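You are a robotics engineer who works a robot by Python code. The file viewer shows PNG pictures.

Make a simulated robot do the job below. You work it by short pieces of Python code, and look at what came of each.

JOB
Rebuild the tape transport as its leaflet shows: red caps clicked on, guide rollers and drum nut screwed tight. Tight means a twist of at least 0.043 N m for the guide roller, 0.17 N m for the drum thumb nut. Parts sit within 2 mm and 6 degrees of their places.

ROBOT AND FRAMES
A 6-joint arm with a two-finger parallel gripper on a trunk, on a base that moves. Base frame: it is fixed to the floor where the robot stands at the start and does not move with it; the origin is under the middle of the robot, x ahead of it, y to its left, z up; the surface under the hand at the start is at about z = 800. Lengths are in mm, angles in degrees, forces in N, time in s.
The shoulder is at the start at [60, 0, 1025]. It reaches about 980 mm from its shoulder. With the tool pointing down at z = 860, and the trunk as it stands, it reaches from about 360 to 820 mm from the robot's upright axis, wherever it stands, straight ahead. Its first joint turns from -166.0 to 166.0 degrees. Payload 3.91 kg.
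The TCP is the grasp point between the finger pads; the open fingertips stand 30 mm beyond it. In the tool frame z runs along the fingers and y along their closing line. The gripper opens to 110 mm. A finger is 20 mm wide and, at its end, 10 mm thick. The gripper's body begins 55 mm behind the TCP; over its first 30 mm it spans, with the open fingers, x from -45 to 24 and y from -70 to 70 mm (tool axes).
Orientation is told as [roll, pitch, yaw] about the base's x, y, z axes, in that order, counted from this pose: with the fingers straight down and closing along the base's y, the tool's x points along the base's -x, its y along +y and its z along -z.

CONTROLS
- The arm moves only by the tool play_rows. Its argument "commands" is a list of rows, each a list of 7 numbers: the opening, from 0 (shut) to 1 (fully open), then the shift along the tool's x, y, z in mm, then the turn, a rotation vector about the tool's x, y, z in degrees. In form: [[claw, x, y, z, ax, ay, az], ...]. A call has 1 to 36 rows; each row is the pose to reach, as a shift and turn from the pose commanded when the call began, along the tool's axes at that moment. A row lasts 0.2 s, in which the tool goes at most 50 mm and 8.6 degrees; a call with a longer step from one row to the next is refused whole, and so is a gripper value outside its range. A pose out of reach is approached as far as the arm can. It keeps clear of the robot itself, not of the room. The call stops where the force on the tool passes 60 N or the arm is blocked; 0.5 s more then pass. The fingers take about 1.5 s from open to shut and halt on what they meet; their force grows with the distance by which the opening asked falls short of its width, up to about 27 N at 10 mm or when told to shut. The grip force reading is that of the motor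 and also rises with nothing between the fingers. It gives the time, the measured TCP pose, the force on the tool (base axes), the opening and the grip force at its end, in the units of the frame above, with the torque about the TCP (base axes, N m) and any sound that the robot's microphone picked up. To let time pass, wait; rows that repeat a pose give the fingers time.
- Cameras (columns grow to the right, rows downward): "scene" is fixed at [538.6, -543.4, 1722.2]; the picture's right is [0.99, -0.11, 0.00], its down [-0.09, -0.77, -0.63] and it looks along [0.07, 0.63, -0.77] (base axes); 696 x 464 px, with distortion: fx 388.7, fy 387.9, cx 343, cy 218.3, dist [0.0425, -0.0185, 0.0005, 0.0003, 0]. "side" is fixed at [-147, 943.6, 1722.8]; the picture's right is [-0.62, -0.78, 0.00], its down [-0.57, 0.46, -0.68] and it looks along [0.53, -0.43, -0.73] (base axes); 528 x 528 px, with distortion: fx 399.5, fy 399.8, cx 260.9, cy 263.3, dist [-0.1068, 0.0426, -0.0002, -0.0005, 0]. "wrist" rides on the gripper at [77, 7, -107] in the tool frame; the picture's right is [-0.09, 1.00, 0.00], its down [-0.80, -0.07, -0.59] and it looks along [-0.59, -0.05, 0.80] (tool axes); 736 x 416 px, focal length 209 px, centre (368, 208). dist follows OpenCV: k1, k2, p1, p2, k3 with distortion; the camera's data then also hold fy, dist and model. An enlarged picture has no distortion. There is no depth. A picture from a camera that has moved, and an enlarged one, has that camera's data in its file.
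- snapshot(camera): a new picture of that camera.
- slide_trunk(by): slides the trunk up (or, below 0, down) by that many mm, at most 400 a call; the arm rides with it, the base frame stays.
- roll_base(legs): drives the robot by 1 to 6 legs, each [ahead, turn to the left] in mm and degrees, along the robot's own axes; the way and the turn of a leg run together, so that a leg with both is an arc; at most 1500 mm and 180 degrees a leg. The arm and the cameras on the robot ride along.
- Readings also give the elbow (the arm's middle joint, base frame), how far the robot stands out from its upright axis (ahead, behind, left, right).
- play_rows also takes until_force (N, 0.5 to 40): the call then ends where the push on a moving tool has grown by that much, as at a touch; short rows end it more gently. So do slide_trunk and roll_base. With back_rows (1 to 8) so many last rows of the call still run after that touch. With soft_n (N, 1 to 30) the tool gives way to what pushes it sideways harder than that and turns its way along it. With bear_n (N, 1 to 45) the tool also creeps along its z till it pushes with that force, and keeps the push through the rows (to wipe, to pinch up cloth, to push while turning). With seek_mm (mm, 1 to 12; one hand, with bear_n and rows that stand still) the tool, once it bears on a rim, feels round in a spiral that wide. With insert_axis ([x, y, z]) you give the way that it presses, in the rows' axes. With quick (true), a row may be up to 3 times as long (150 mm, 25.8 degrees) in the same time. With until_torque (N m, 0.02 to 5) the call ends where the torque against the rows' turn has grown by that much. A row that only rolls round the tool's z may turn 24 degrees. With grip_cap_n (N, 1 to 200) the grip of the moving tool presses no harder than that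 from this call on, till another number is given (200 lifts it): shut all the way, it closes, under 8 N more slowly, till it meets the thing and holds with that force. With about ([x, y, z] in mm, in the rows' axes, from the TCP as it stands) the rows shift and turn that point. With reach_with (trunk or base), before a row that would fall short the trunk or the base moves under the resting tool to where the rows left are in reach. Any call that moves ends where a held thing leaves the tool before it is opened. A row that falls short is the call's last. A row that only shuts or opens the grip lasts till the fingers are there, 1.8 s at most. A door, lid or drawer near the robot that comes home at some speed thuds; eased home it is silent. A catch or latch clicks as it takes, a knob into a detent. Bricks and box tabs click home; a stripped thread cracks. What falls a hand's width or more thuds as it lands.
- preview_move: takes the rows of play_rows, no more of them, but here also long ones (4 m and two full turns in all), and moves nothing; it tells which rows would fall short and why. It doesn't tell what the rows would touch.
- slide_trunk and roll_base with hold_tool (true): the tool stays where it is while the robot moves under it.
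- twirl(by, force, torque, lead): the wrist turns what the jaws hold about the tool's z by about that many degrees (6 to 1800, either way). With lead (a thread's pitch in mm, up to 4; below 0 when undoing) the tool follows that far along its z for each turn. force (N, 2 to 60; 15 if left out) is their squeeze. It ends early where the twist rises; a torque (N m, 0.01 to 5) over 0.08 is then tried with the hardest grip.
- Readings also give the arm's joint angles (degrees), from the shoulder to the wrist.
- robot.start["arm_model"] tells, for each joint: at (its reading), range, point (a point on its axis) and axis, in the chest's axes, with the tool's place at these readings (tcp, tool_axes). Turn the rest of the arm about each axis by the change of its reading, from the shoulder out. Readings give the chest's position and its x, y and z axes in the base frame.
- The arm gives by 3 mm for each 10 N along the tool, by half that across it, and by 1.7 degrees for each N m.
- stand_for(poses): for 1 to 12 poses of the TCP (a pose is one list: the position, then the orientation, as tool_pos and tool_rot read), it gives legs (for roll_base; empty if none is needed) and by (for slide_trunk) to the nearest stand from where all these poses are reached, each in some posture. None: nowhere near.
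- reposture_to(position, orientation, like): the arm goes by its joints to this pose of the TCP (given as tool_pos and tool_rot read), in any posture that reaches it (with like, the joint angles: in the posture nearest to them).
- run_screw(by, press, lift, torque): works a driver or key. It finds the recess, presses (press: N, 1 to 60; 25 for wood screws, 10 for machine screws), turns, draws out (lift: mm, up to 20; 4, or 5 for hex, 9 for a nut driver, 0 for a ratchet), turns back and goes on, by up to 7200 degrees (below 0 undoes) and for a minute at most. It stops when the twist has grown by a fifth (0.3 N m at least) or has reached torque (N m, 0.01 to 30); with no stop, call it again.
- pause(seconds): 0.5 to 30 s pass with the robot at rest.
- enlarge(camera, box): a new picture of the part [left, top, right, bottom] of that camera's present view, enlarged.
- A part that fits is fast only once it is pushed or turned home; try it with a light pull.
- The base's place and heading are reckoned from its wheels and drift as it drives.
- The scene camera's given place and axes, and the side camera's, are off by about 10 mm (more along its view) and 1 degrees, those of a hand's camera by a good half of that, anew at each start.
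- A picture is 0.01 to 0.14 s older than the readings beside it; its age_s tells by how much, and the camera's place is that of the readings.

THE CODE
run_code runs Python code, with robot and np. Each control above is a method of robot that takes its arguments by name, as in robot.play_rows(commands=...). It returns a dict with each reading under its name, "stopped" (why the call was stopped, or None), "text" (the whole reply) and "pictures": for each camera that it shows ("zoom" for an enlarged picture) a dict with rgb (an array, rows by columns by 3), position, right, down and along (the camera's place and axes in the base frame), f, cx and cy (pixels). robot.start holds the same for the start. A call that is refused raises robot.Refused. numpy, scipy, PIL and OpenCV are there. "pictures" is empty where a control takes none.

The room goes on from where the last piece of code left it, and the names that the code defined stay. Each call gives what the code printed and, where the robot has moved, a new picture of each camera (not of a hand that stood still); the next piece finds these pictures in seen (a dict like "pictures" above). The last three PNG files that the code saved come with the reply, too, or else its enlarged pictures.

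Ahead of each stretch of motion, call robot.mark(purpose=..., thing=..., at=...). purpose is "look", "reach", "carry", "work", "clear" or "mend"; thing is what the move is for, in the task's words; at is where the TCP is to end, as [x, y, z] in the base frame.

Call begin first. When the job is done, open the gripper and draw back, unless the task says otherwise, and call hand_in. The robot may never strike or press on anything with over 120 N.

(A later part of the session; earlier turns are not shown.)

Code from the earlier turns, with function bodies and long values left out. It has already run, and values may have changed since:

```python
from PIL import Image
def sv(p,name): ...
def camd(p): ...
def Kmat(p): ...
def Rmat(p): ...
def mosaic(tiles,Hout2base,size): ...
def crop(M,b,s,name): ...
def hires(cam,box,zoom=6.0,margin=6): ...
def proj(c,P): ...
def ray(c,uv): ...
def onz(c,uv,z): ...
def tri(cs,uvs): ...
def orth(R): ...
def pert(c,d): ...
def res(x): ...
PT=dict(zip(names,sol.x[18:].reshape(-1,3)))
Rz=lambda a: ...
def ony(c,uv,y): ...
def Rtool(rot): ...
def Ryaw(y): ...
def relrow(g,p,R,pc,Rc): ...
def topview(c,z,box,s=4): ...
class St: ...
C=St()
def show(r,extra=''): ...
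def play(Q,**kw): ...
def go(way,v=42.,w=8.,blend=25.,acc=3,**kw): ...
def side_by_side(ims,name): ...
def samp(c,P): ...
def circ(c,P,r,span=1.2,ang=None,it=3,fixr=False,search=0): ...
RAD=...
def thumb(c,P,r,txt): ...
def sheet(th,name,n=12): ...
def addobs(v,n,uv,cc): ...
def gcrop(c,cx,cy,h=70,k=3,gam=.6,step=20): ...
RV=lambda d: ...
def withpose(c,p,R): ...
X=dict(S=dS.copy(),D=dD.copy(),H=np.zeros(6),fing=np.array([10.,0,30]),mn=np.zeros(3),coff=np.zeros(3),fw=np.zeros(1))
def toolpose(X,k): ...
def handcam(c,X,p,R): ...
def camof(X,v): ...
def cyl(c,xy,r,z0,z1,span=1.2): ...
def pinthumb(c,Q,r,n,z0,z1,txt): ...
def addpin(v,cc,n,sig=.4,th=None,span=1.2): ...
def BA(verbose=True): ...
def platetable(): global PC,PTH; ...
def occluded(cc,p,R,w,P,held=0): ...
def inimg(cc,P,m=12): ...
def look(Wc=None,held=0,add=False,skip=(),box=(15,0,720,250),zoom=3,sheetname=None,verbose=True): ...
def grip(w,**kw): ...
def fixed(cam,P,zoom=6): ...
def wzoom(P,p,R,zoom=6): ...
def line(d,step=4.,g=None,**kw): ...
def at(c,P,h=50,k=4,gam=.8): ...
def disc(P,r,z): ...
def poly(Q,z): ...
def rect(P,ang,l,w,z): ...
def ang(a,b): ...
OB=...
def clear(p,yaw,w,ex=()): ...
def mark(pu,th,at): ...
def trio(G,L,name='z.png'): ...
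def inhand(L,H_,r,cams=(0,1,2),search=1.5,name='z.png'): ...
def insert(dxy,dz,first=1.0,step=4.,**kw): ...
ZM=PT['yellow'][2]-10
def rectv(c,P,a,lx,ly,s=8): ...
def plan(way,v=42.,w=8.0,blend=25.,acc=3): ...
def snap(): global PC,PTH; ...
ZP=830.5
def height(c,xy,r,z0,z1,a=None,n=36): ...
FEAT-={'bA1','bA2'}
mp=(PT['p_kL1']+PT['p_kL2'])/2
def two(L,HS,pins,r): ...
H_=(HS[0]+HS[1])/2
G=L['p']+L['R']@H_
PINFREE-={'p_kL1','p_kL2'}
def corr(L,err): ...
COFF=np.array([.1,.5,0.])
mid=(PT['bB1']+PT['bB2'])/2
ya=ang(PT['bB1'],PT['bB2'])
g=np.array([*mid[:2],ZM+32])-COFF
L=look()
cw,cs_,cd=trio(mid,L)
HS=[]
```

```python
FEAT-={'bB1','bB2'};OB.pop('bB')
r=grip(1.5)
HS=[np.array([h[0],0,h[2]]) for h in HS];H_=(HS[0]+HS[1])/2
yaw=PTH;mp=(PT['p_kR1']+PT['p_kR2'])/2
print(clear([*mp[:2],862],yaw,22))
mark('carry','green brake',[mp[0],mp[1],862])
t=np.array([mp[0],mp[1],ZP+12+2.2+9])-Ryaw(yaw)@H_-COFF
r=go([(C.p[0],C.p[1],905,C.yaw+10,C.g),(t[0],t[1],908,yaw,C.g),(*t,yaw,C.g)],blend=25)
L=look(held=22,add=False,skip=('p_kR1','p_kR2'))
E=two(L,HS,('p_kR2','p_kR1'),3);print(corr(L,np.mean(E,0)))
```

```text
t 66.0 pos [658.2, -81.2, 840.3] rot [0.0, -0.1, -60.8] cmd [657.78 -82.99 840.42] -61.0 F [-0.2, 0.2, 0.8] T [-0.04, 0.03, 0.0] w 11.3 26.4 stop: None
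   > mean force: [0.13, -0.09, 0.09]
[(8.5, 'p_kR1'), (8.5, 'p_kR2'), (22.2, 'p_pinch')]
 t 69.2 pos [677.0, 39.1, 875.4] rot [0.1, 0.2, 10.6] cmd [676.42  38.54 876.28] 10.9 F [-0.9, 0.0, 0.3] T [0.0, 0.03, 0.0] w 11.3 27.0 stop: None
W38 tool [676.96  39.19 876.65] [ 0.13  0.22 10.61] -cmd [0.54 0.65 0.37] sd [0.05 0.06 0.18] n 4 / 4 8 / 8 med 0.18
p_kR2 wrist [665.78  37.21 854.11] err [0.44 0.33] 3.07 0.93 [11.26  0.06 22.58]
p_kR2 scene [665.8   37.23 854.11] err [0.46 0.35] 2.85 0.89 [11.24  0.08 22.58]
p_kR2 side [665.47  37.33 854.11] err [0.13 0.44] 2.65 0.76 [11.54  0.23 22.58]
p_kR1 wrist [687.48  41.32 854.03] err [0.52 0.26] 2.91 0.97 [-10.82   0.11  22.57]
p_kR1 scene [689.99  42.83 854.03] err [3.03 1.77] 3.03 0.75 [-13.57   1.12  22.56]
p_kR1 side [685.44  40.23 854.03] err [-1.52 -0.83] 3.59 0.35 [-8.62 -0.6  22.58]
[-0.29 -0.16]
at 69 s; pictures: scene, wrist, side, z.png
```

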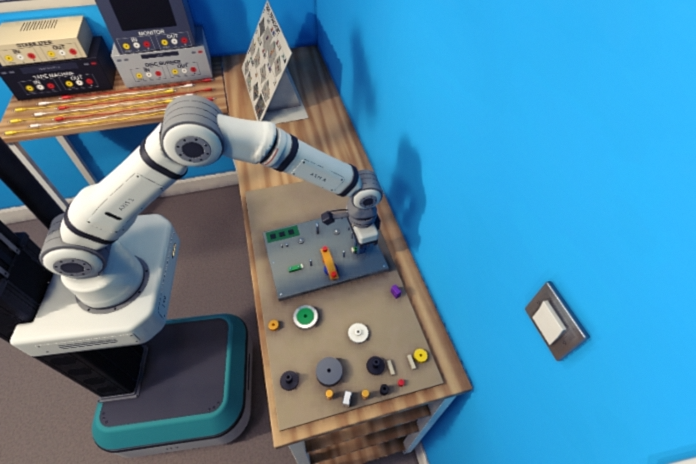

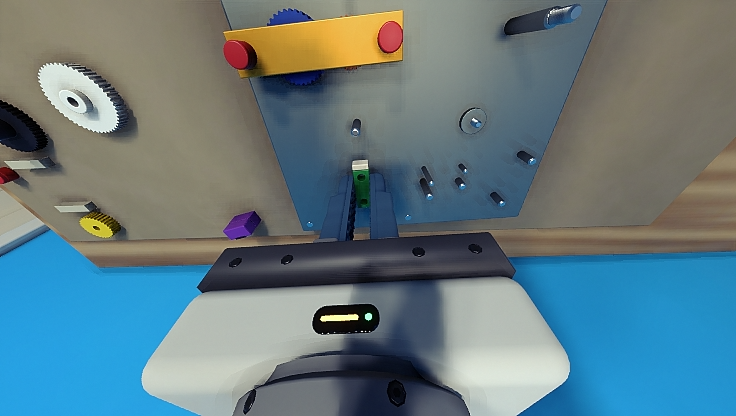

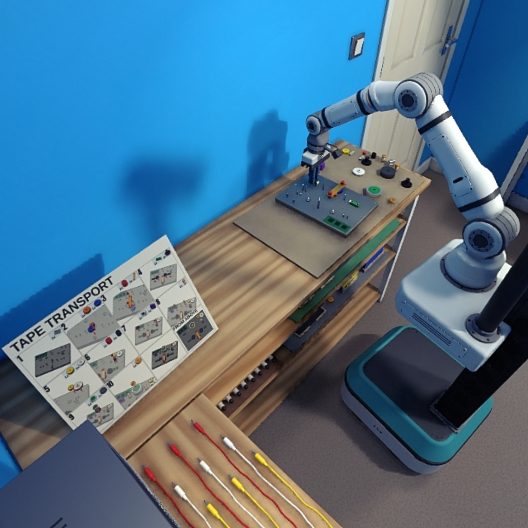

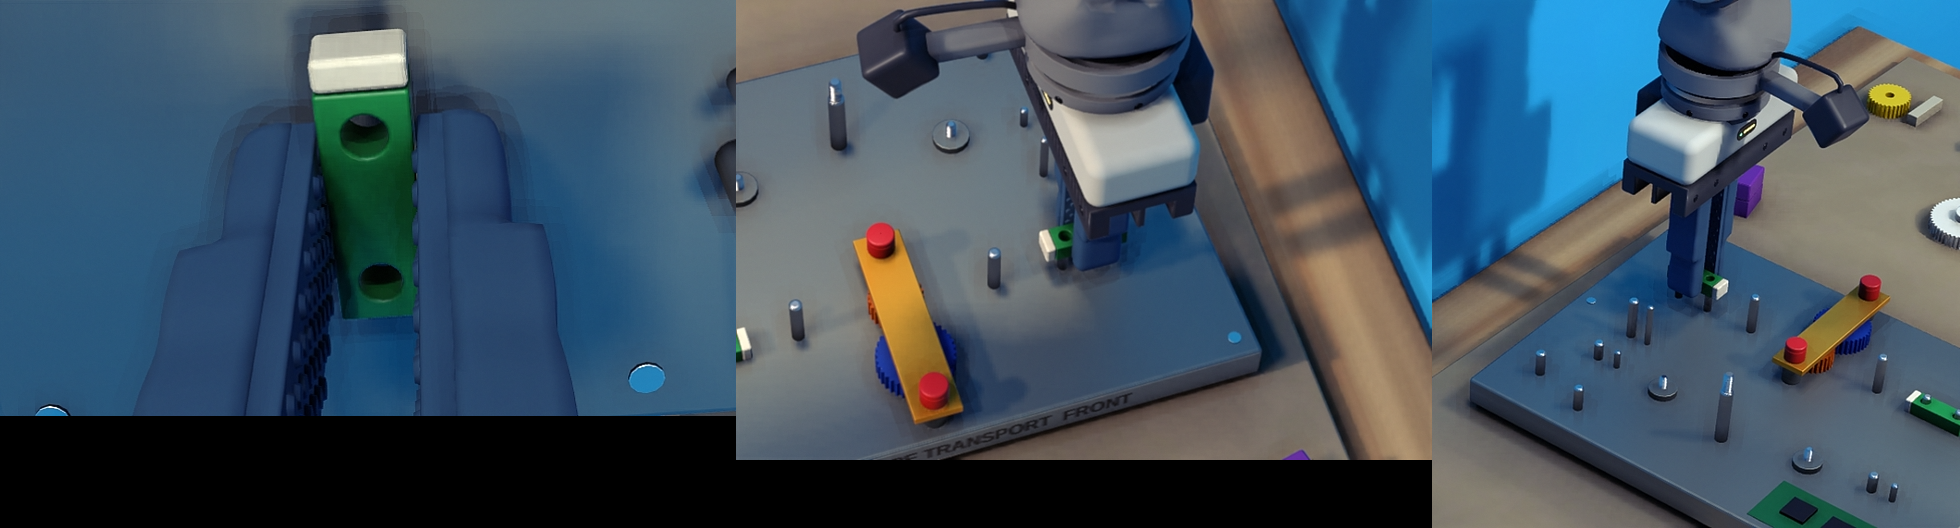

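```python
r=insert(corr(L,np.mean(E,0)),14.8,until_force=10)
L=look(held=22,skip=('p_kR1','p_kR2'));G=L['p']+L['R']@H_;print(G,mp);_=trio(G,L)
```

```text
t 70.7 pos [677.3, 38.9, 862.7] rot [0.0, 0.1, 11.1] cmd [676.13  38.38 861.48] 10.9 F [-0.1, -0.6, 0.5] T [-0.02, -0.04, -0.01] w 11.3 27.1 stop: None
W39 tool [675.82  39.25 862.42] [ 0.05  0.16 11.09] -cmd [-0.31  0.87  0.95] sd [0.04 0.06 0.43] n 2 / 2 8 / 8 med 0.12
[675.38  39.18 839.85] [676.15  38.97 842.25]
at 71 s; pictures: scene, wrist, side, z.png
```

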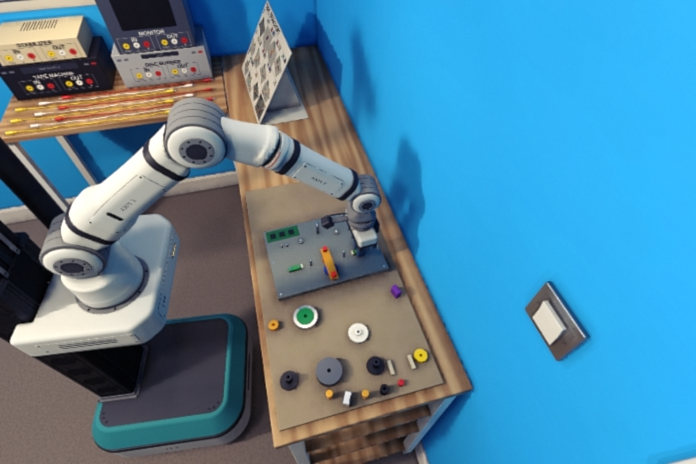

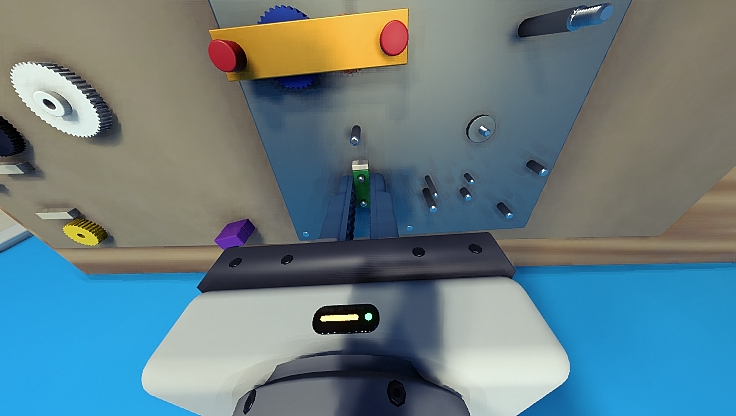

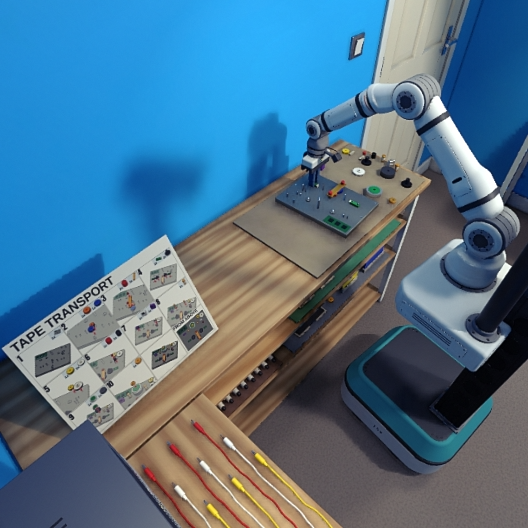

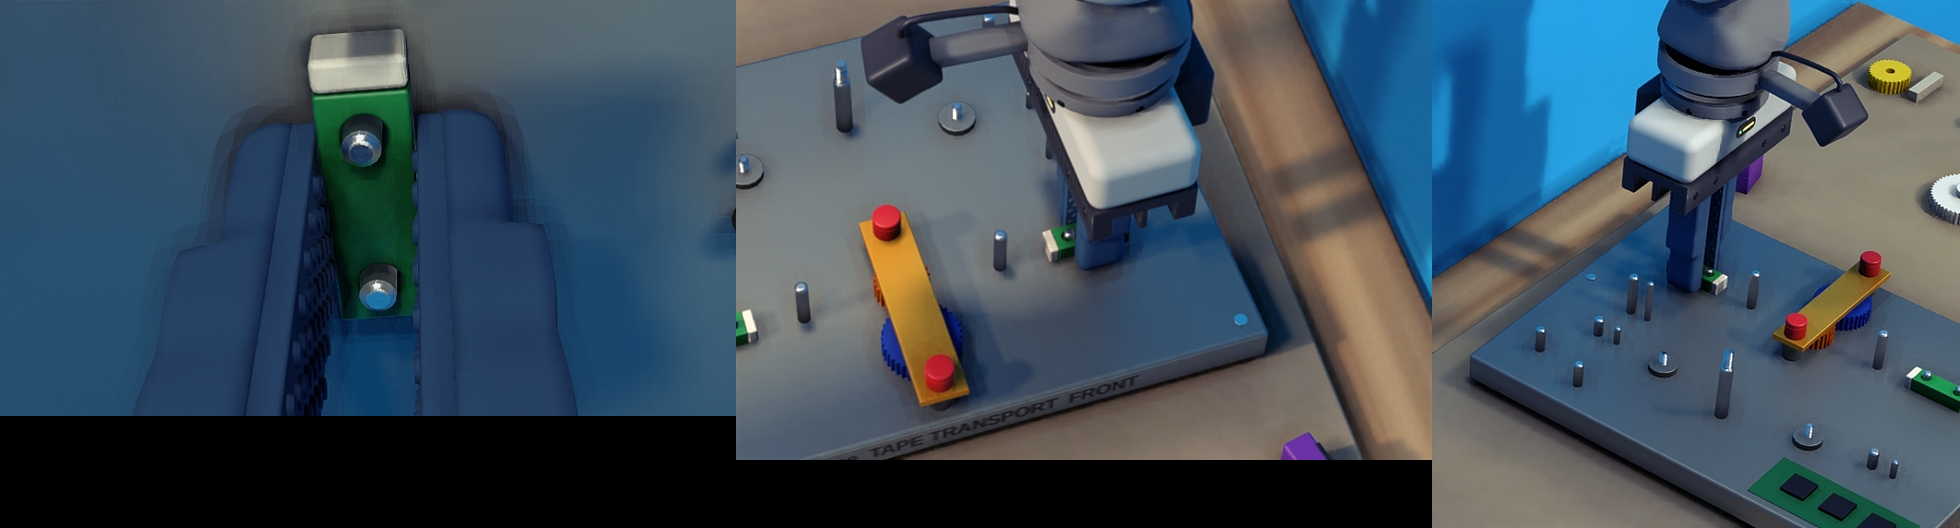

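```python
PINFREE-={'p_kR1','p_kR2'};OB['bR']=rect(mp-Rz(PTH)@[2,0,0],PTH,40,12,ZP+12)
mark('clear','green brake',[C.p[0],C.p[1],910])
r=grip(21)
yaw=PTH
print(PT['reelB'],clear([*PT['reelB'][:2],852],yaw,26,['reelB']),clear([*PT['p_rR'][:2],874],yaw,26,['p_rR']))
g=np.array([*PT['reelB'][:2],PT['reelB'][2]-14+30])-COFF
mark('reach','reel table',g)
r=go([(C.p[0],C.p[1],915,yaw,24),(g[0],g[1],915,yaw,26),(*g,yaw,26)],blend=25)
L=look()
cw,cs_,cd=trio(PT['reelB'],L)
o=circ(cw,PT['reelB'],3.4,search=1.5);print(o,L['R'].T@(o[0]-L['p']))
o=circ(cw,PT['reelB'],7.8,search=1.5);print(o,L['R'].T@(o[0]-L['p']))
c_=fixed('scene',PC+Rz(PTH)@[0,-40,9]);c2_=fixed('side',PC+Rz(PTH)@[0,-40,9])
Image.fromarray(np.vstack([np.hstack([rectv(c,PC+Rz(PTH)@[s*75,-40,9],PTH,35,12,10) for s in(-1,1)]) for c in(c_,c2_)])).save('f.png')
print('disc',circ(camof(X,'S0'),[*PT['reelA'][:2],ZM+8],20.6),circ(camof(X,'W0'),[*PT['reelA'][:2],ZM+8],20.6))
```

```text
t 71.5 pos [677.7, 38.9, 862.3] rot [0.0, 0.2, 11.1] cmd [676.13  38.38 861.48] 10.9 F [0.7, -0.7, 0.6] T [0.0, -0.01, 0.02] w 21.1 0.1 stop: None
   > mean force: [-0.32, 0.1, -0.39]
[ 670.11 -260.8   836.75] [(22.0, 'pinch'), (36.5, 'white'), (39.0, 'gB')] [(24.0, 'p_kR2'), (25.0, 'strip'), (29.7, 'cap1')]
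 t 74.8 pos [671.2, -260.4, 853.3] rot [-0.1, -0.1, 11.1] cmd [ 670.01 -261.3   852.75] 10.9 F [0.2, 0.0, -0.2] T [0.05, 0.01, -0.01] w 25.8 0.1 stop: None
W40 tool [ 670.74 -260.32  853.15] [-0.01 -0.09 11.1 ] -cmd [0.73 0.98 0.41] sd [0.12 0.09 0.17] n 3 / 3 0 / 0 med 0.33
(array([ 670.1 , -260.71,  836.75]), np.float64(3.3295594443324914), np.float64(0.031860095255093146), np.float64(0.9166666666666666)) [ 0.73 -0.27 16.41]
(array([ 670.09, -261.12,  836.75]), np.float64(7.837455314506302), np.float64(0.14808833682305855), np.float64(0.6388888888888888)) [ 0.82 -0.66 16.41]
disc (array([ 474.15, -270.5 ,  816.42]), np.float64(20.90108390409456), np.float64(0.23637592576052363), np.float64(0.4305555555555556)) (array([ 473.7 , -269.77,  816.42]), np.float64(20.868573999195846), np.float64(0.16149557277494966), np.float64(0.5694444444444444))
at 75 s; pictures: scene, wrist, side, z.png, f.png
```

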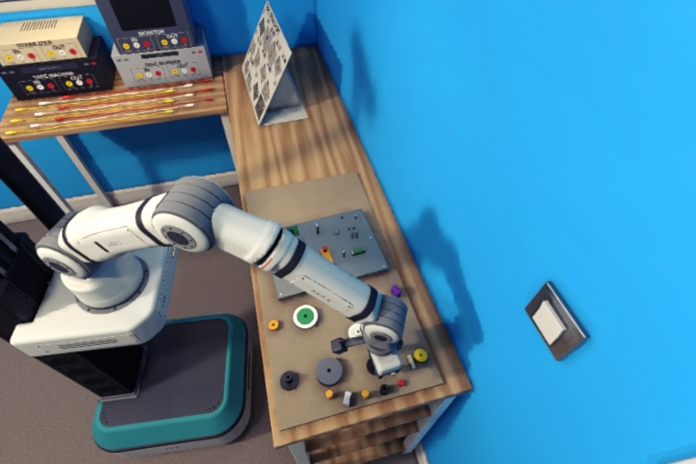

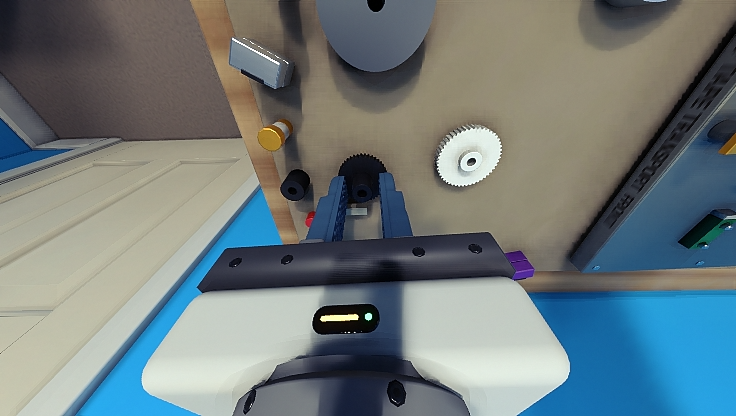

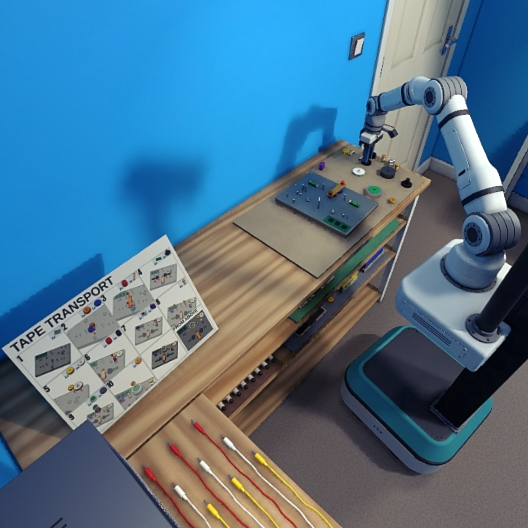

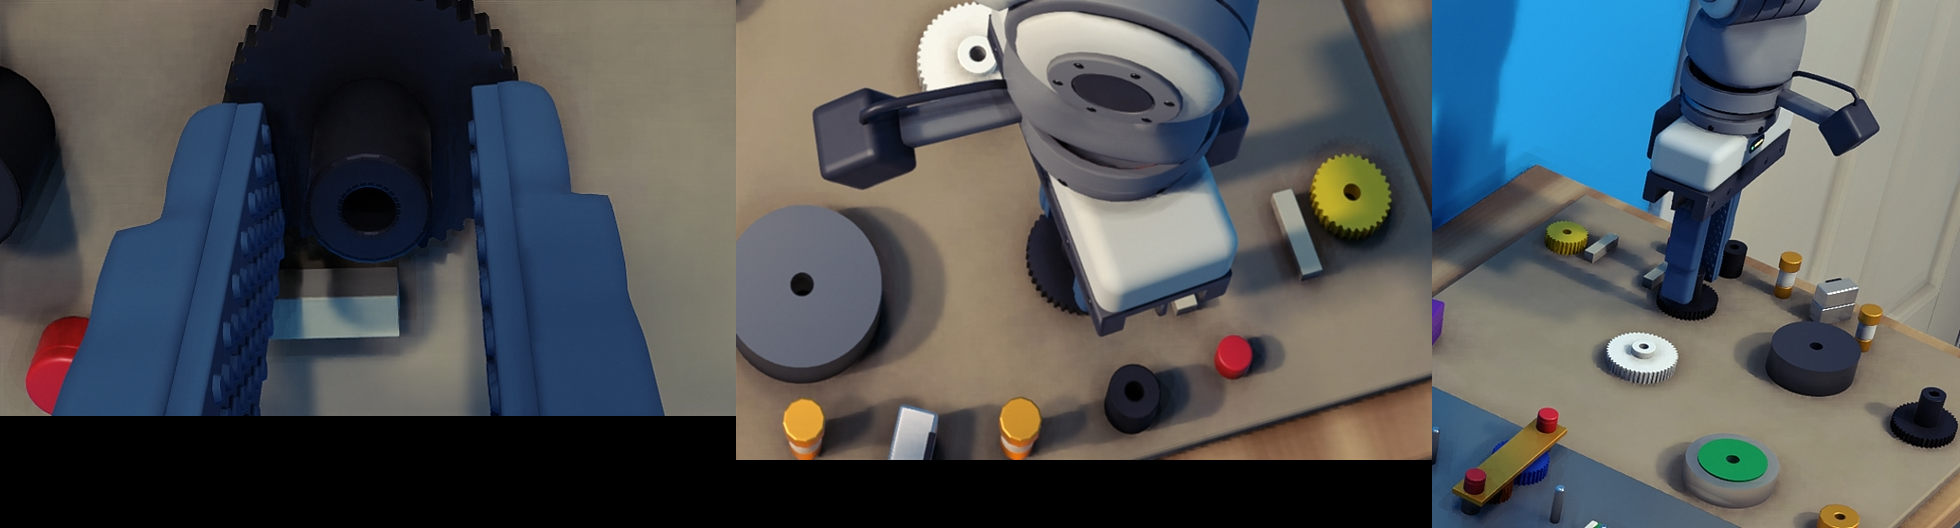

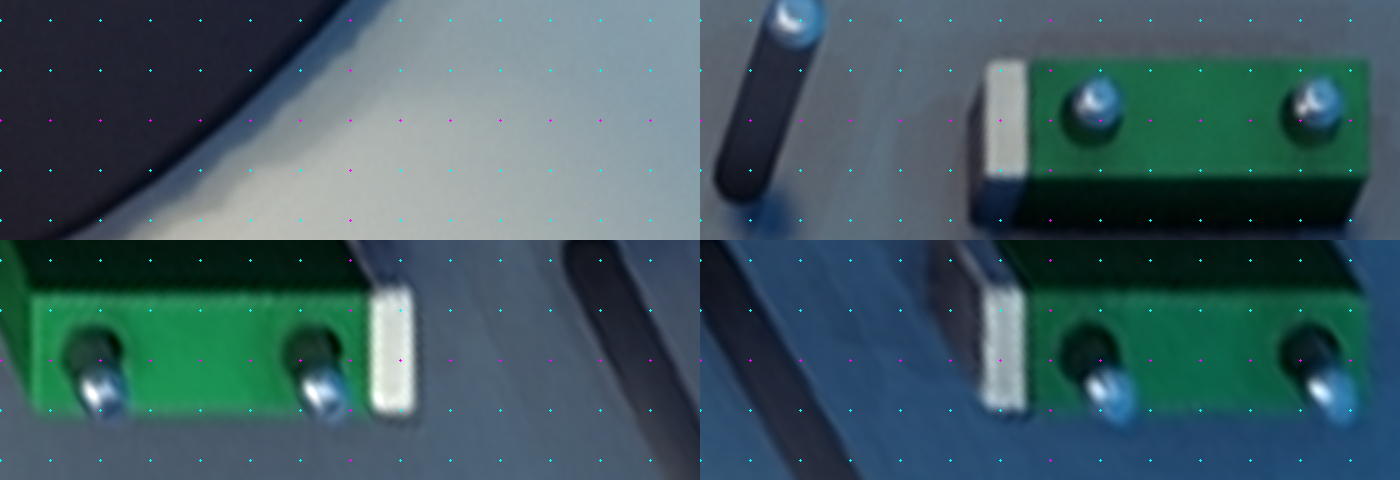

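```python
FEAT-={'reelB'};OB.pop('reelB');OB.pop('reelBd');H_=np.array([.7,0,16.4])
r=grip(5.5)
pin=PT['p_rR'];mark('carry','reel table',[pin[0],pin[1],875])
t=np.array([*pin[:2],ZP+26+2.3+28.3])-Ryaw(yaw)@H_-COFF
r=go([(C.p[0],C.p[1],930,yaw,C.g),(t[0],t[1],935,yaw,C.g),(*t,yaw,C.g)],blend=30)
L=look(held=24,skip=('p_rR',))
o=inhand(L,H_,3.35);print('pin',pin,corr(L,o[0]-pin))
```

```text
t 75.6 pos [671.3, -260.7, 852.4] rot [-0.1, -0.1, 11.1] cmd [ 670.01 -261.3   852.75] 10.9 F [-1.0, 0.0, 0.4] T [0.03, 0.01, 0.01] w 14.5 25.0 stop: None
   > mean force: [-0.18, 0.2, -0.29]
 t 79.0 pos [634.1, 31.2, 904.7] rot [-0.1, -0.1, 11.1] cmd [633.5   30.25 903.5 ] 10.9 F [0.2, -0.2, 0.1] T [0.0, -0.06, 0.02] w 14.5 25.3 stop: None
W41 tool [633.4   31.63 903.4 ] [-0.07 -0.1  11.12] -cmd [-0.1   1.38 -0.1 ] sd [0.12 0.17 0.43] n 2 / 2 6 / 6 med 0.18
wrist [632.46  31.52 886.99] r 3.31 q 0.74 tool [ 0.98  0.1  16.4 ]
scene [632.61  32.24 886.99] r 3.25 q 0.39 tool [ 0.68  0.77 16.4 ]
side [631.29  30.32 886.99] r 2.96 q 0.71 tool [ 2.35 -0.85 16.4 ]
pin [632.92  30.61 855.85] [ 0.37 -0.44]
at 79 s; pictures: scene, wrist, side, z.png
```

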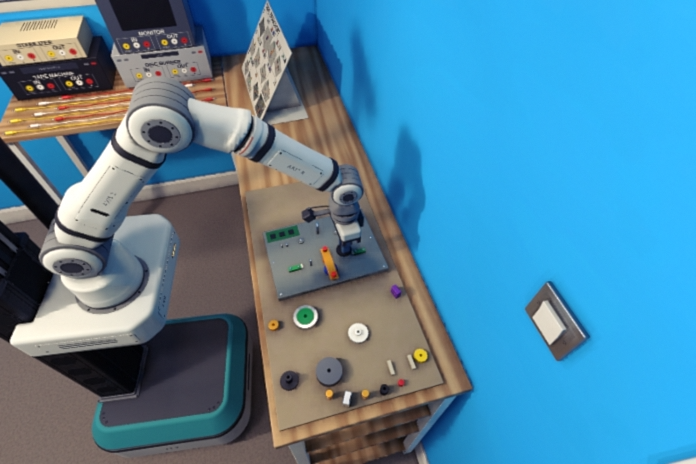

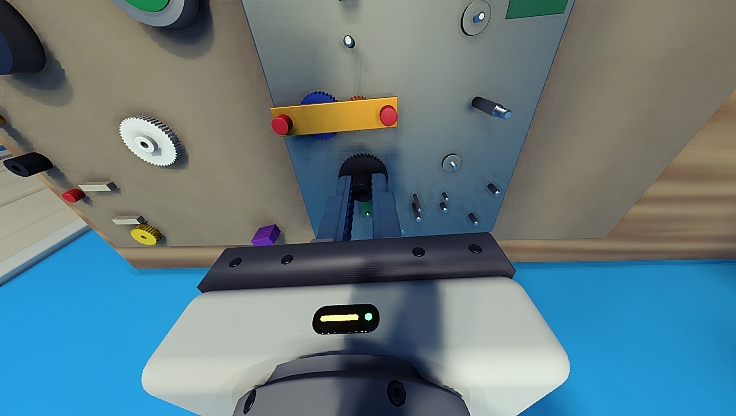

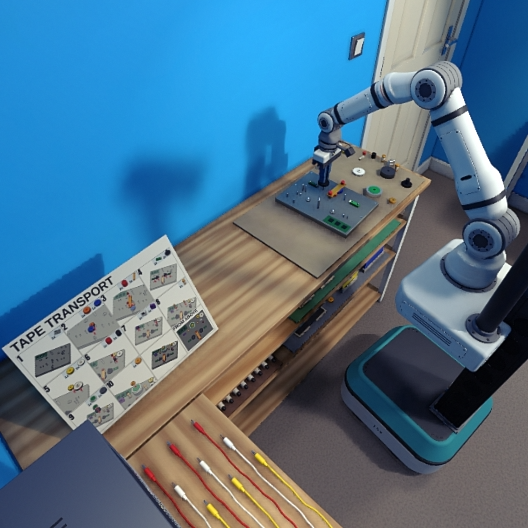

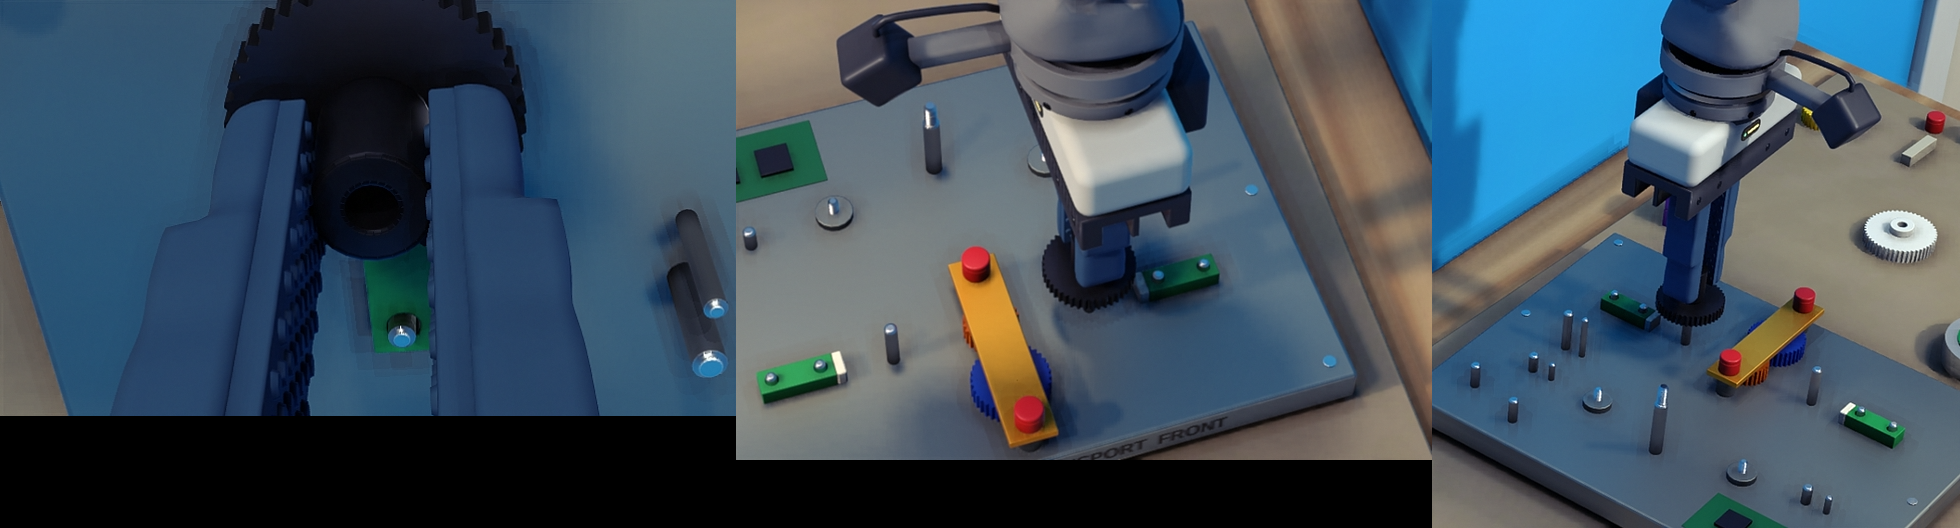

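```python
r=insert((.3,-.5),28.6,until_force=10,step=4.6)
L=look(held=24,skip=('p_rR',));G=L['p']+L['R']@H_;print(G,pin);_=trio(G,L)
```

```text
t 81.1 pos [634.1, 29.5, 874.9] rot [-0.1, -0.1, 11.1] cmd [633.8   29.75 874.9 ] 10.9 F [0.8, -1.1, 0.9] T [0.0, 0.01, -0.01] w 14.4 25.1 stop: None
W42 tool [633.69  30.57 875.27] [-0.12 -0.08 11.13] -cmd [-0.11  0.82  0.37] sd [0.09 0.24 0.43] n 1 / 1 3 / 3 med 0.02
[633.04  30.4  858.87] [632.92  30.61 855.85]
at 81 s; pictures: scene, wrist, side, z.png
```

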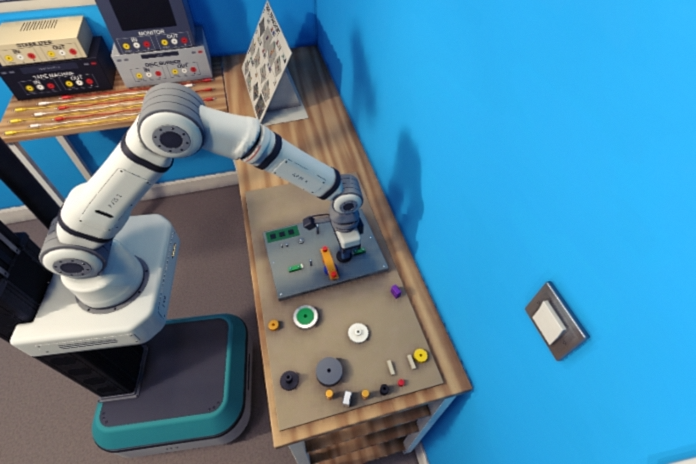

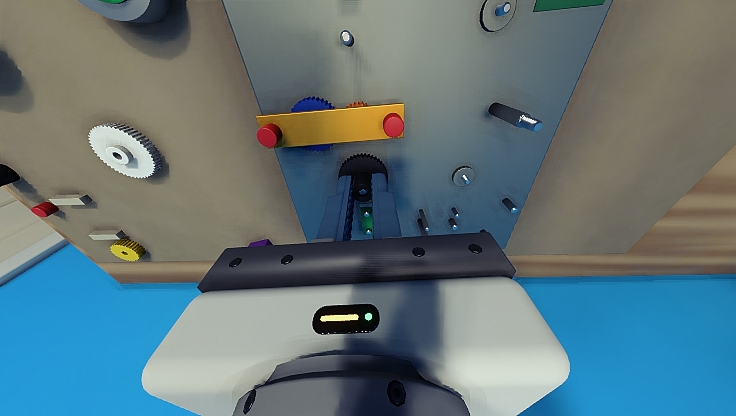

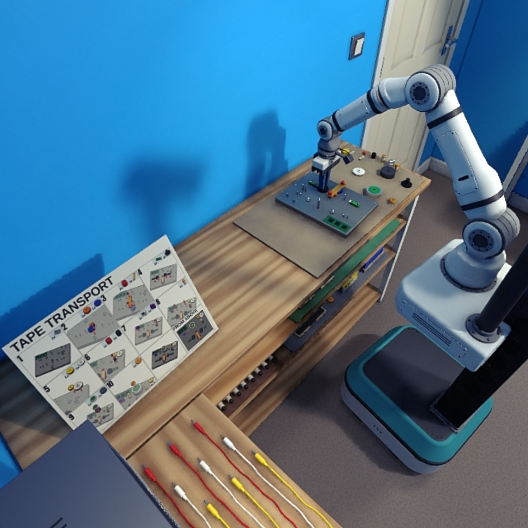

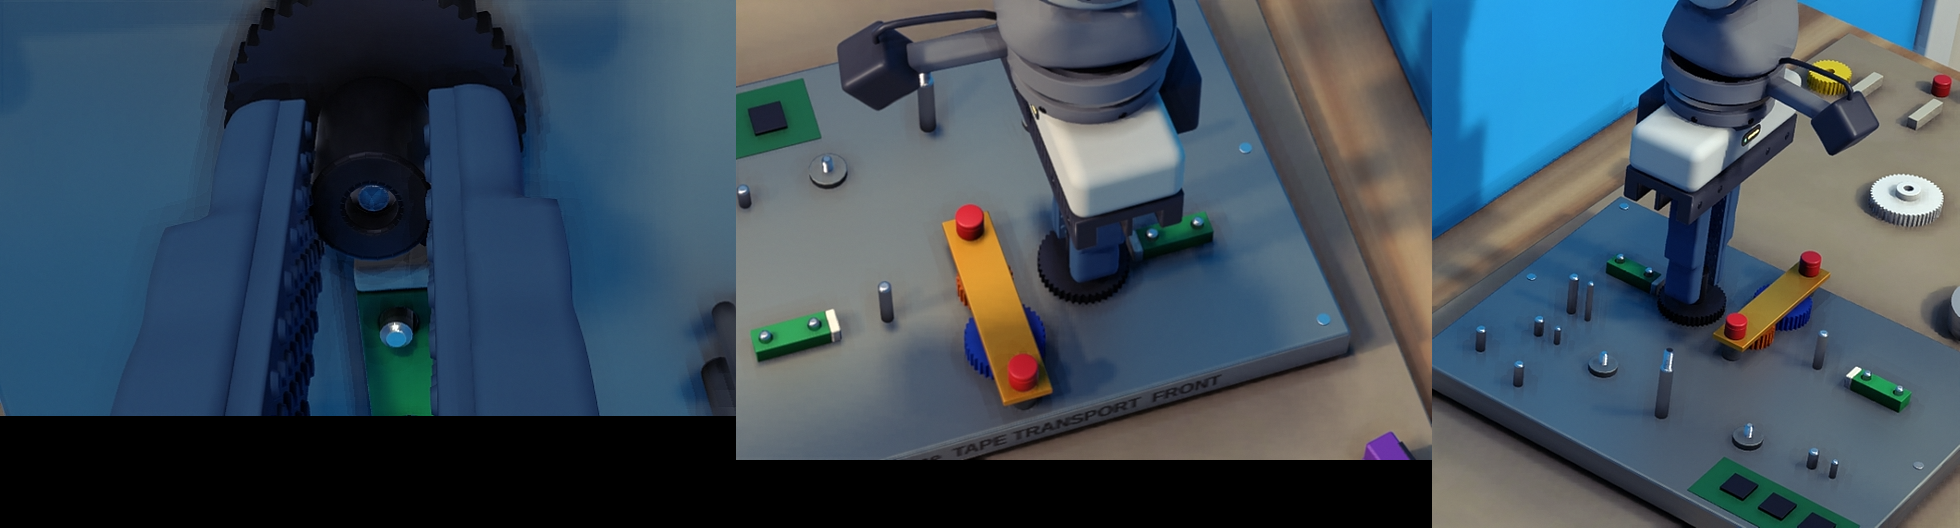

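```python
PINFREE-={'p_rR'};OB['rR']=disc(pin,7.5,ZP+28.4);OB['rRd']=disc(pin,21,ZP+8)
mark('clear','reel table',[C.p[0],C.p[1],915])
r=grip(24)
g=np.array([*PT['reelA'][:2],PT['reelA'][2]-14+30])-COFF
print(clear(g,yaw,26,['reelA']))
mark('reach','reel table',g)
r=go([(C.p[0],C.p[1],922,yaw,24),(g[0],g[1],915,yaw,25),(*g,yaw,25)],blend=22)
L=look()
cw,cs_,cd=trio(PT['reelA'],L)
o=circ(cw,PT['reelA'],3.4,search=1.5);print(o,L['R'].T@(o[0]-L['p']))
th=[]
for n in('p_gL','p_gR'):
    cs=[camof(X,v) for v in('S0','D0','W0','W13')];P=np.array([*PT[n][:2],ZP+3.])
    for it in range(2):
        os_=[circ(c,P,9,span=1.2) for c in cs];P=tri(cs,[proj(c,o[0])[0] for c,o in zip(cs,os_)])
    print(n,P,P-PT[n],[(o[0].round(2).tolist(),round(o[1],2),round(o[3],2)) for o in os_]);th+=[thumb(c,o[0],o[1],n) for c,o in zip(cs,os_)]
sheet(th,'th.png',8)
```

```text
t 81.8 pos [634.4, 29.9, 875.1] rot [-0.1, -0.1, 11.2] cmd [633.8   29.75 874.9 ] 10.9 F [-0.9, -0.2, -0.4] T [0.03, 0.02, 0.01] w 24.3 0.1 stop: None
   > mean force: [0.15, -0.09, -0.01]
[(49.3, 'ldrum'), (67.2, 'gA'), (94.8, 'udrum')]
 t 85.2 pos [473.8, -269.4, 854.1] rot [-0.1, -0.1, 11.2] cmd [ 473.89 -270.62  852.76] 10.9 F [0.0, -1.2, -0.1] T [0.0, 0.0, 0.0] w 24.3 0.0 stop: None
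W43 tool [ 474.63 -270.55  853.71] [ 0.01 -0.14 11.16] -cmd [0.74 0.06 0.95] sd [0.23 0.08 0.35] n 3 / 3 0 / 0 med 0.11
(array([ 473.98, -270.05,  836.76]), np.float64(3.3335460059393163), np.float64(0.023592457655270058), np.float64(0.8611111111111112)) [ 0.58  0.61 16.95]
p_gL [520.46  95.45 833.81] [ 0.17 -1.05 -7.39] [([520.31, 95.49, 833.79], np.float64(8.71), np.float64(0.97)), ([520.49, 95.17, 833.79], np.float64(8.83), np.float64(0.94)), ([520.4, 95.51, 833.79], np.float64(8.73), np.float64(0.96)), ([520.79, 95.54, 833.79], np.float64(9.28), np.float64(0.72))]
p_gR [622.49 115.16 833.78] [ 0.01 -1.09 -7.35] [([622.47, 114.98, 833.78], np.float64(8.7), np.float64(0.99)), ([622.56, 115.09, 833.78], np.float64(8.74), np.float64(0.94)), ([622.51, 115.24, 833.78], np.float64(8.72), np.float64(0.92)), ([622.45, 115.25, 833.78], np.float64(8.74), np.float64(0.9))]
at 85 s; pictures: scene, wrist, side, z.png, th.png
```

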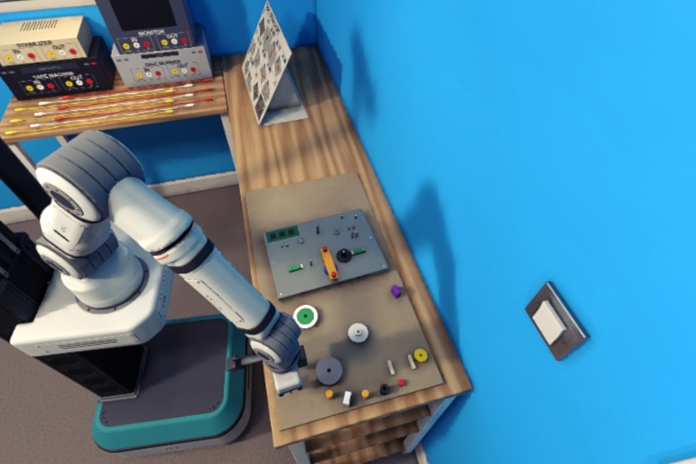

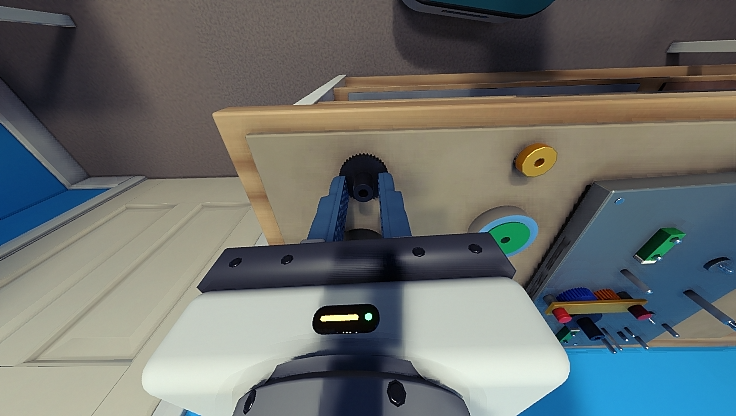

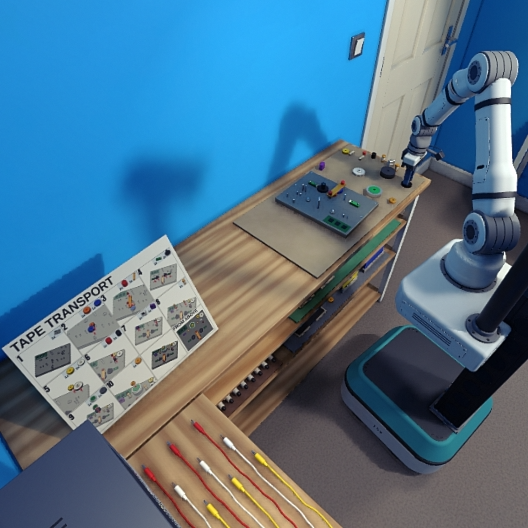

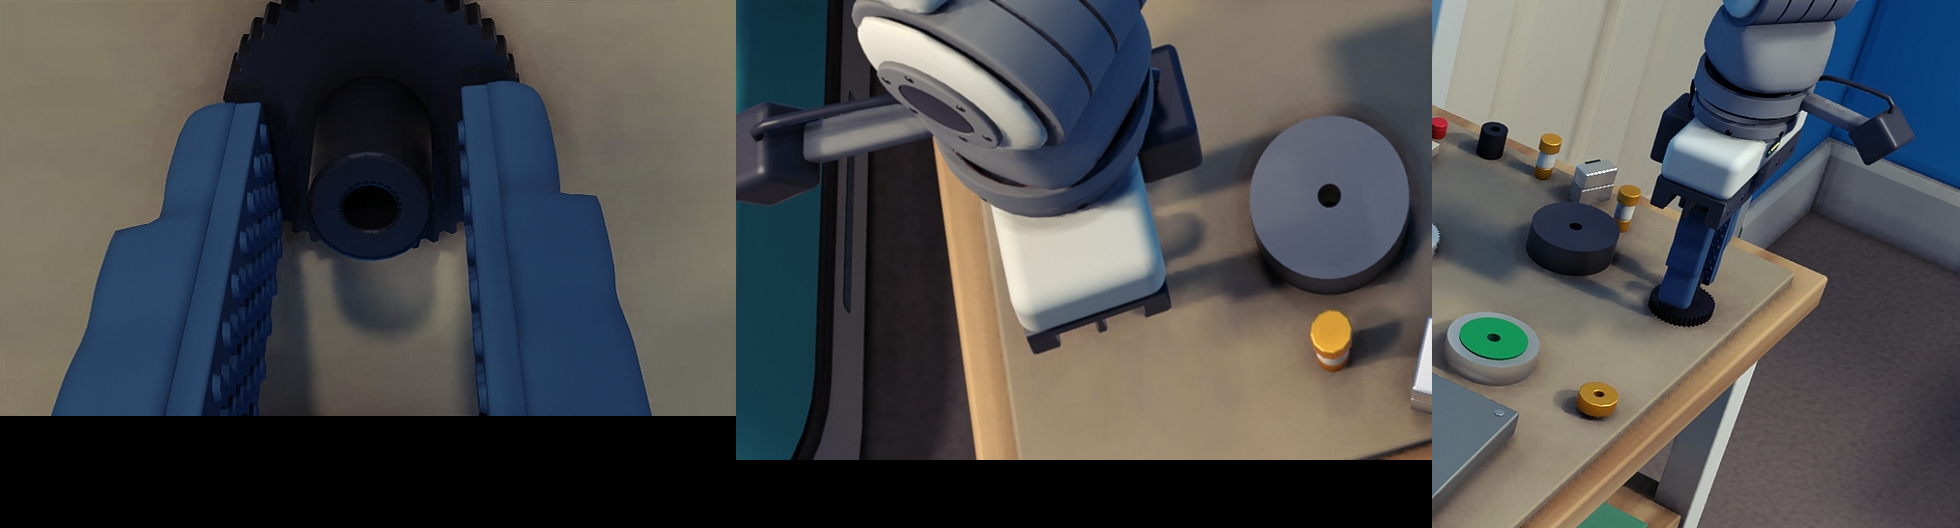

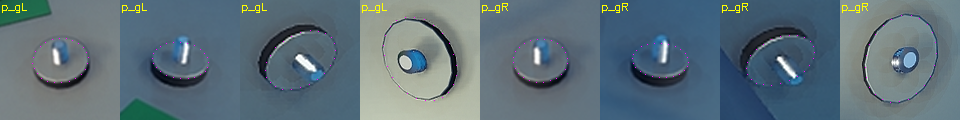

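```python
PT['sL']=np.array([520.42,95.48,833.75]);PT['sR']=np.array([622.5,115.17,833.75]);RAD['sL']=RAD['sR']=8.75;FEAT|={'sL','sR'}
PT['p_gL'][:2]=PT['sL'][:2];PT['p_gR'][:2]=PT['sR'][:2]
print(Rz(-PTH)@(PT['sL']-PC),Rz(-PTH)@(PT['sR']-PC))
FEAT-={'reelA'};OB.pop('reelA');OB.pop('reelAd');H_=np.array([.7,0,16.9])
r=grip(4.5)
pin=PT['p_rL'];mark('carry','reel table',[pin[0],pin[1],875])
t=np.array([*pin[:2],ZP+26+2.3+28.3])-Ryaw(yaw)@H_-COFF
r=go([(C.p[0],C.p[1],930,yaw,C.g),(t[0],t[1],935,yaw,C.g),(*t,yaw,C.g)],blend=30)
L=look(held=24,skip=('p_rL',))
o=inhand(L,H_,3.35);print('pin',pin,corr(L,o[0]-pin))
```

```text
[-52.11  45.01   3.25] [51.86 44.97  3.25]
 t 86.0 pos [473.9, -269.3, 853.8] rot [0.0, -0.1, 11.2] cmd [ 473.89 -270.62  852.76] 10.9 F [0.8, 0.4, 0.9] T [0.03, 0.02, -0.01] w 15.0 27.0 stop: None
   > mean force: [-0.05, 0.18, 0.37]
 t 89.5 pos [543.6, 13.8, 902.8] rot [-0.1, -0.1, 11.2] cmd [543.11  12.77 904.  ] 10.9 F [1.3, -0.5, -0.1] T [0.01, 0.0, 0.03] w 15.0 27.6 stop: None
W44 tool [542.64  13.65 903.89] [-0.05 -0.07 11.15] -cmd [-0.46  0.88 -0.11] sd [0.09 0.1  0.13] n 7 / 7 3 / 3 med 0.42
wrist [542.33  13.66 886.98] r 3.32 q 0.68 tool [ 0.32  0.08 16.9 ]
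scene [541.26  12.69 886.98] r 3.41 q 0.75 tool [ 1.56 -0.66 16.9 ]
side [540.39  12.73 886.98] r 3.24 q 0.60 tool [ 2.41 -0.46 16.9 ]
pin [542.52  13.14 856.06] [-0.07 -0.28]
at 89 s; pictures: scene, wrist, side, z.png
```

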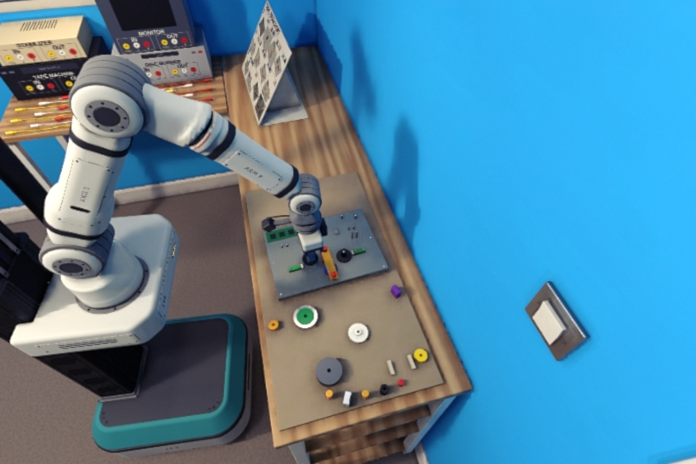

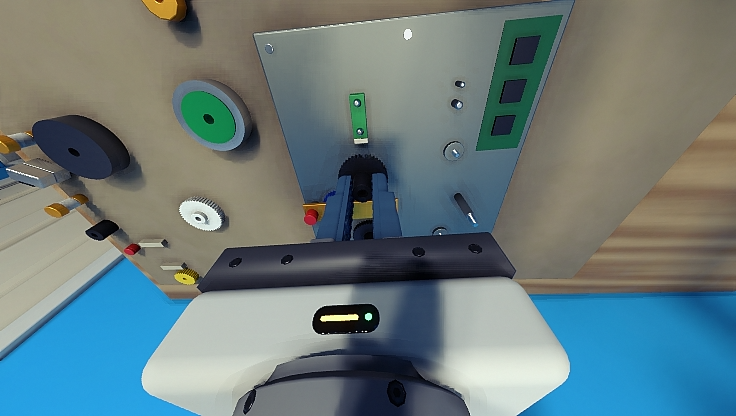

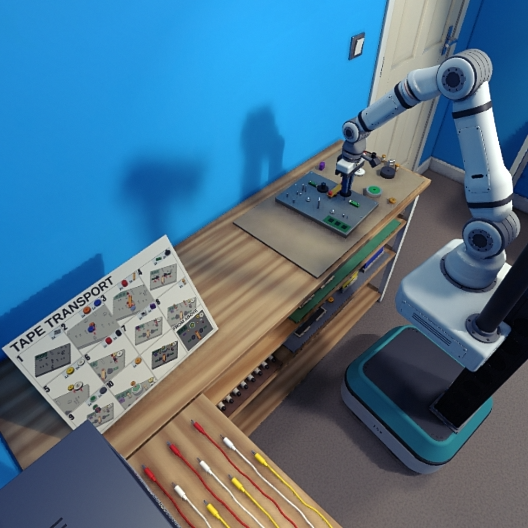

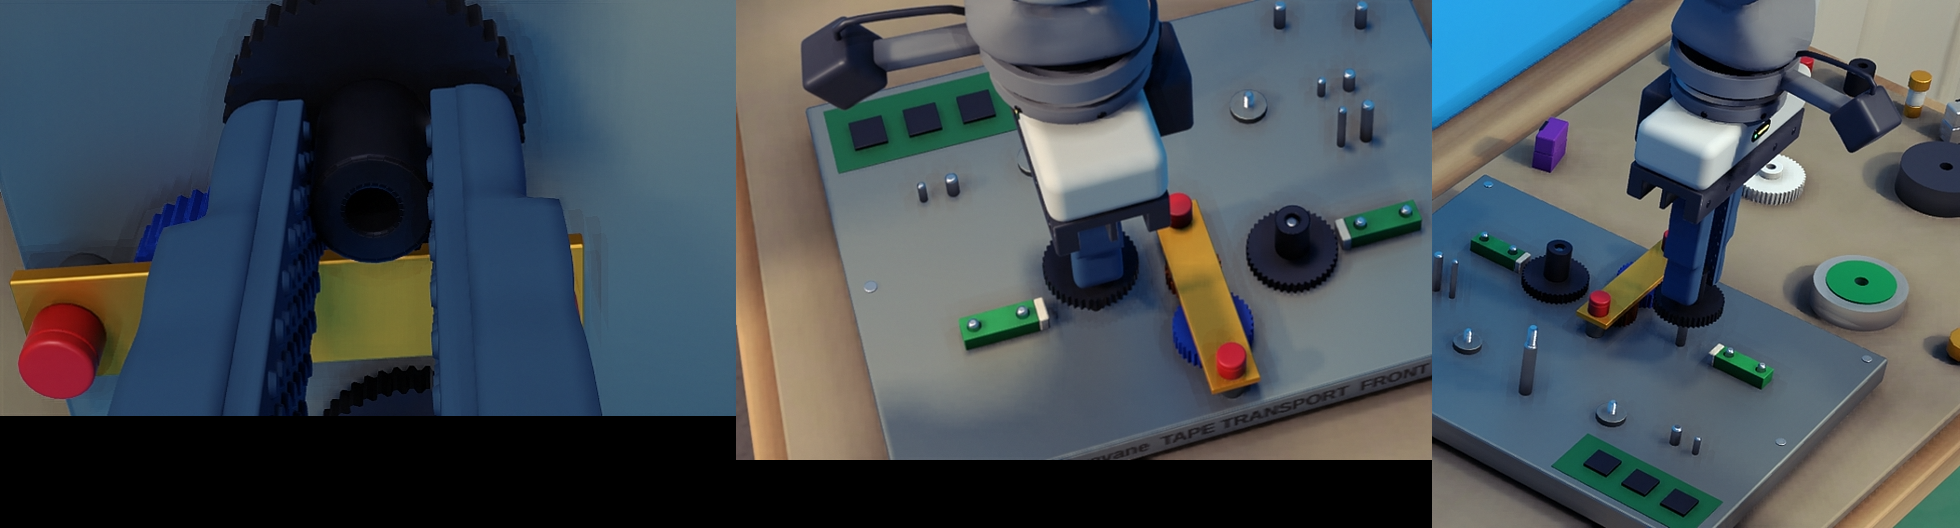

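```python
r=insert((0,-.28),28.6,until_force=10,step=4.6)
L=look(held=24,skip=('p_rL',));G=L['p']+L['R']@H_;print(G,pin);_=trio(G,L)
for y in(-30,-15,0,11,25): print(y,clear([*PT['yellow'][:2],ZM+32.5],y,39,['yellow']),clear([*PT['p_yel'][:2],ZP+32.5],y,39,['p_yel']))
print(PT['yellow'],PT['white'])
for y in(-79,-45,-20,0,11): print(y,clear([*PT['white'][:2],ZM+32.5],y,57,['white']),clear([*PT['p_wh'][:2],ZP+32.5],y,57,['p_wh']))
```

```text
t 91.4 pos [544.1, 13.5, 877.3] rot [-0.1, -0.1, 11.2] cmd [543.11  12.49 875.4 ] 10.9 F [-0.9, 1.0, -0.6] T [0.0, 0.02, 0.02] w 15.0 26.9 stop: None
W45 tool [543.37  13.42 876.71] [-0.06 -0.08 11.16] -cmd [0.26 0.93 1.31] sd [0.07 0.08 0.11] n 6 / 6 2 / 2 med 0.51
[542.71  13.28 859.81] [542.52  13.14 856.06]
-30 [(0.0, 'blk2'), (40.6, 'capC'), (45.4, 'blk1')] [(13.9, 'p_gR'), (20.4, 'p_gRs'), (23.4, 'p_a1')]
-15 [(0.7, 'blk2'), (42.1, 'capC'), (50.8, 'blk1')] [(13.8, 'p_gR'), (16.6, 'p_a1'), (20.3, 'p_gRs')]
0 [(8.0, 'blk2'), (46.8, 'capC'), (57.9, 'blk1')] [(12.9, 'p_gR'), (13.7, 'p_a1'), (19.3, 'p_a2')]
11 [(12.6, 'blk2'), (51.6, 'capC'), (61.8, 'blk1')] [(14.9, 'p_a1'), (15.4, 'p_gR'), (16.7, 'p_a2')]
25 [(10.1, 'blk2'), (56.3, 'blk1'), (58.5, 'capC')] [(15.0, 'p_a1'), (17.4, 'p_a2'), (21.2, 'p_gR')]
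[ 777.34 -251.07  818.42] [ 641.77 -180.94  822.49]
-79 [(44.3, 'ldrum'), (67.4, 'udrum'), (72.3, 'blk1')] [(0.0, 'p_yel'), (22.8, 'p_a1'), (24.0, 'p_a2')]
-45 [(39.5, 'ldrum'), (83.0, 'blk1'), (85.4, 'udrum')] [(5.0, 'p_a1'), (5.9, 'p_a2'), (18.7, 'p_yel')]
-20 [(39.8, 'ldrum'), (68.5, 'blk1'), (88.6, 'gB')] [(0.0, 'p_a2'), (5.3, 'p_a1'), (20.3, 'p_pinch')]
0 [(48.4, 'ldrum'), (57.3, 'blk1'), (84.0, 'udrum')] [(0.0, 'p_a2'), (12.8, 'p_a1'), (21.0, 'p_pinch')]
11 [(53.4, 'blk1'), (55.7, 'ldrum'), (77.2, 'udrum')] [(4.9, 'p_a2'), (19.9, 'p_a1'), (20.6, 'p_pinch')]
at 91 s; pictures: scene, wrist, side, z.png
```

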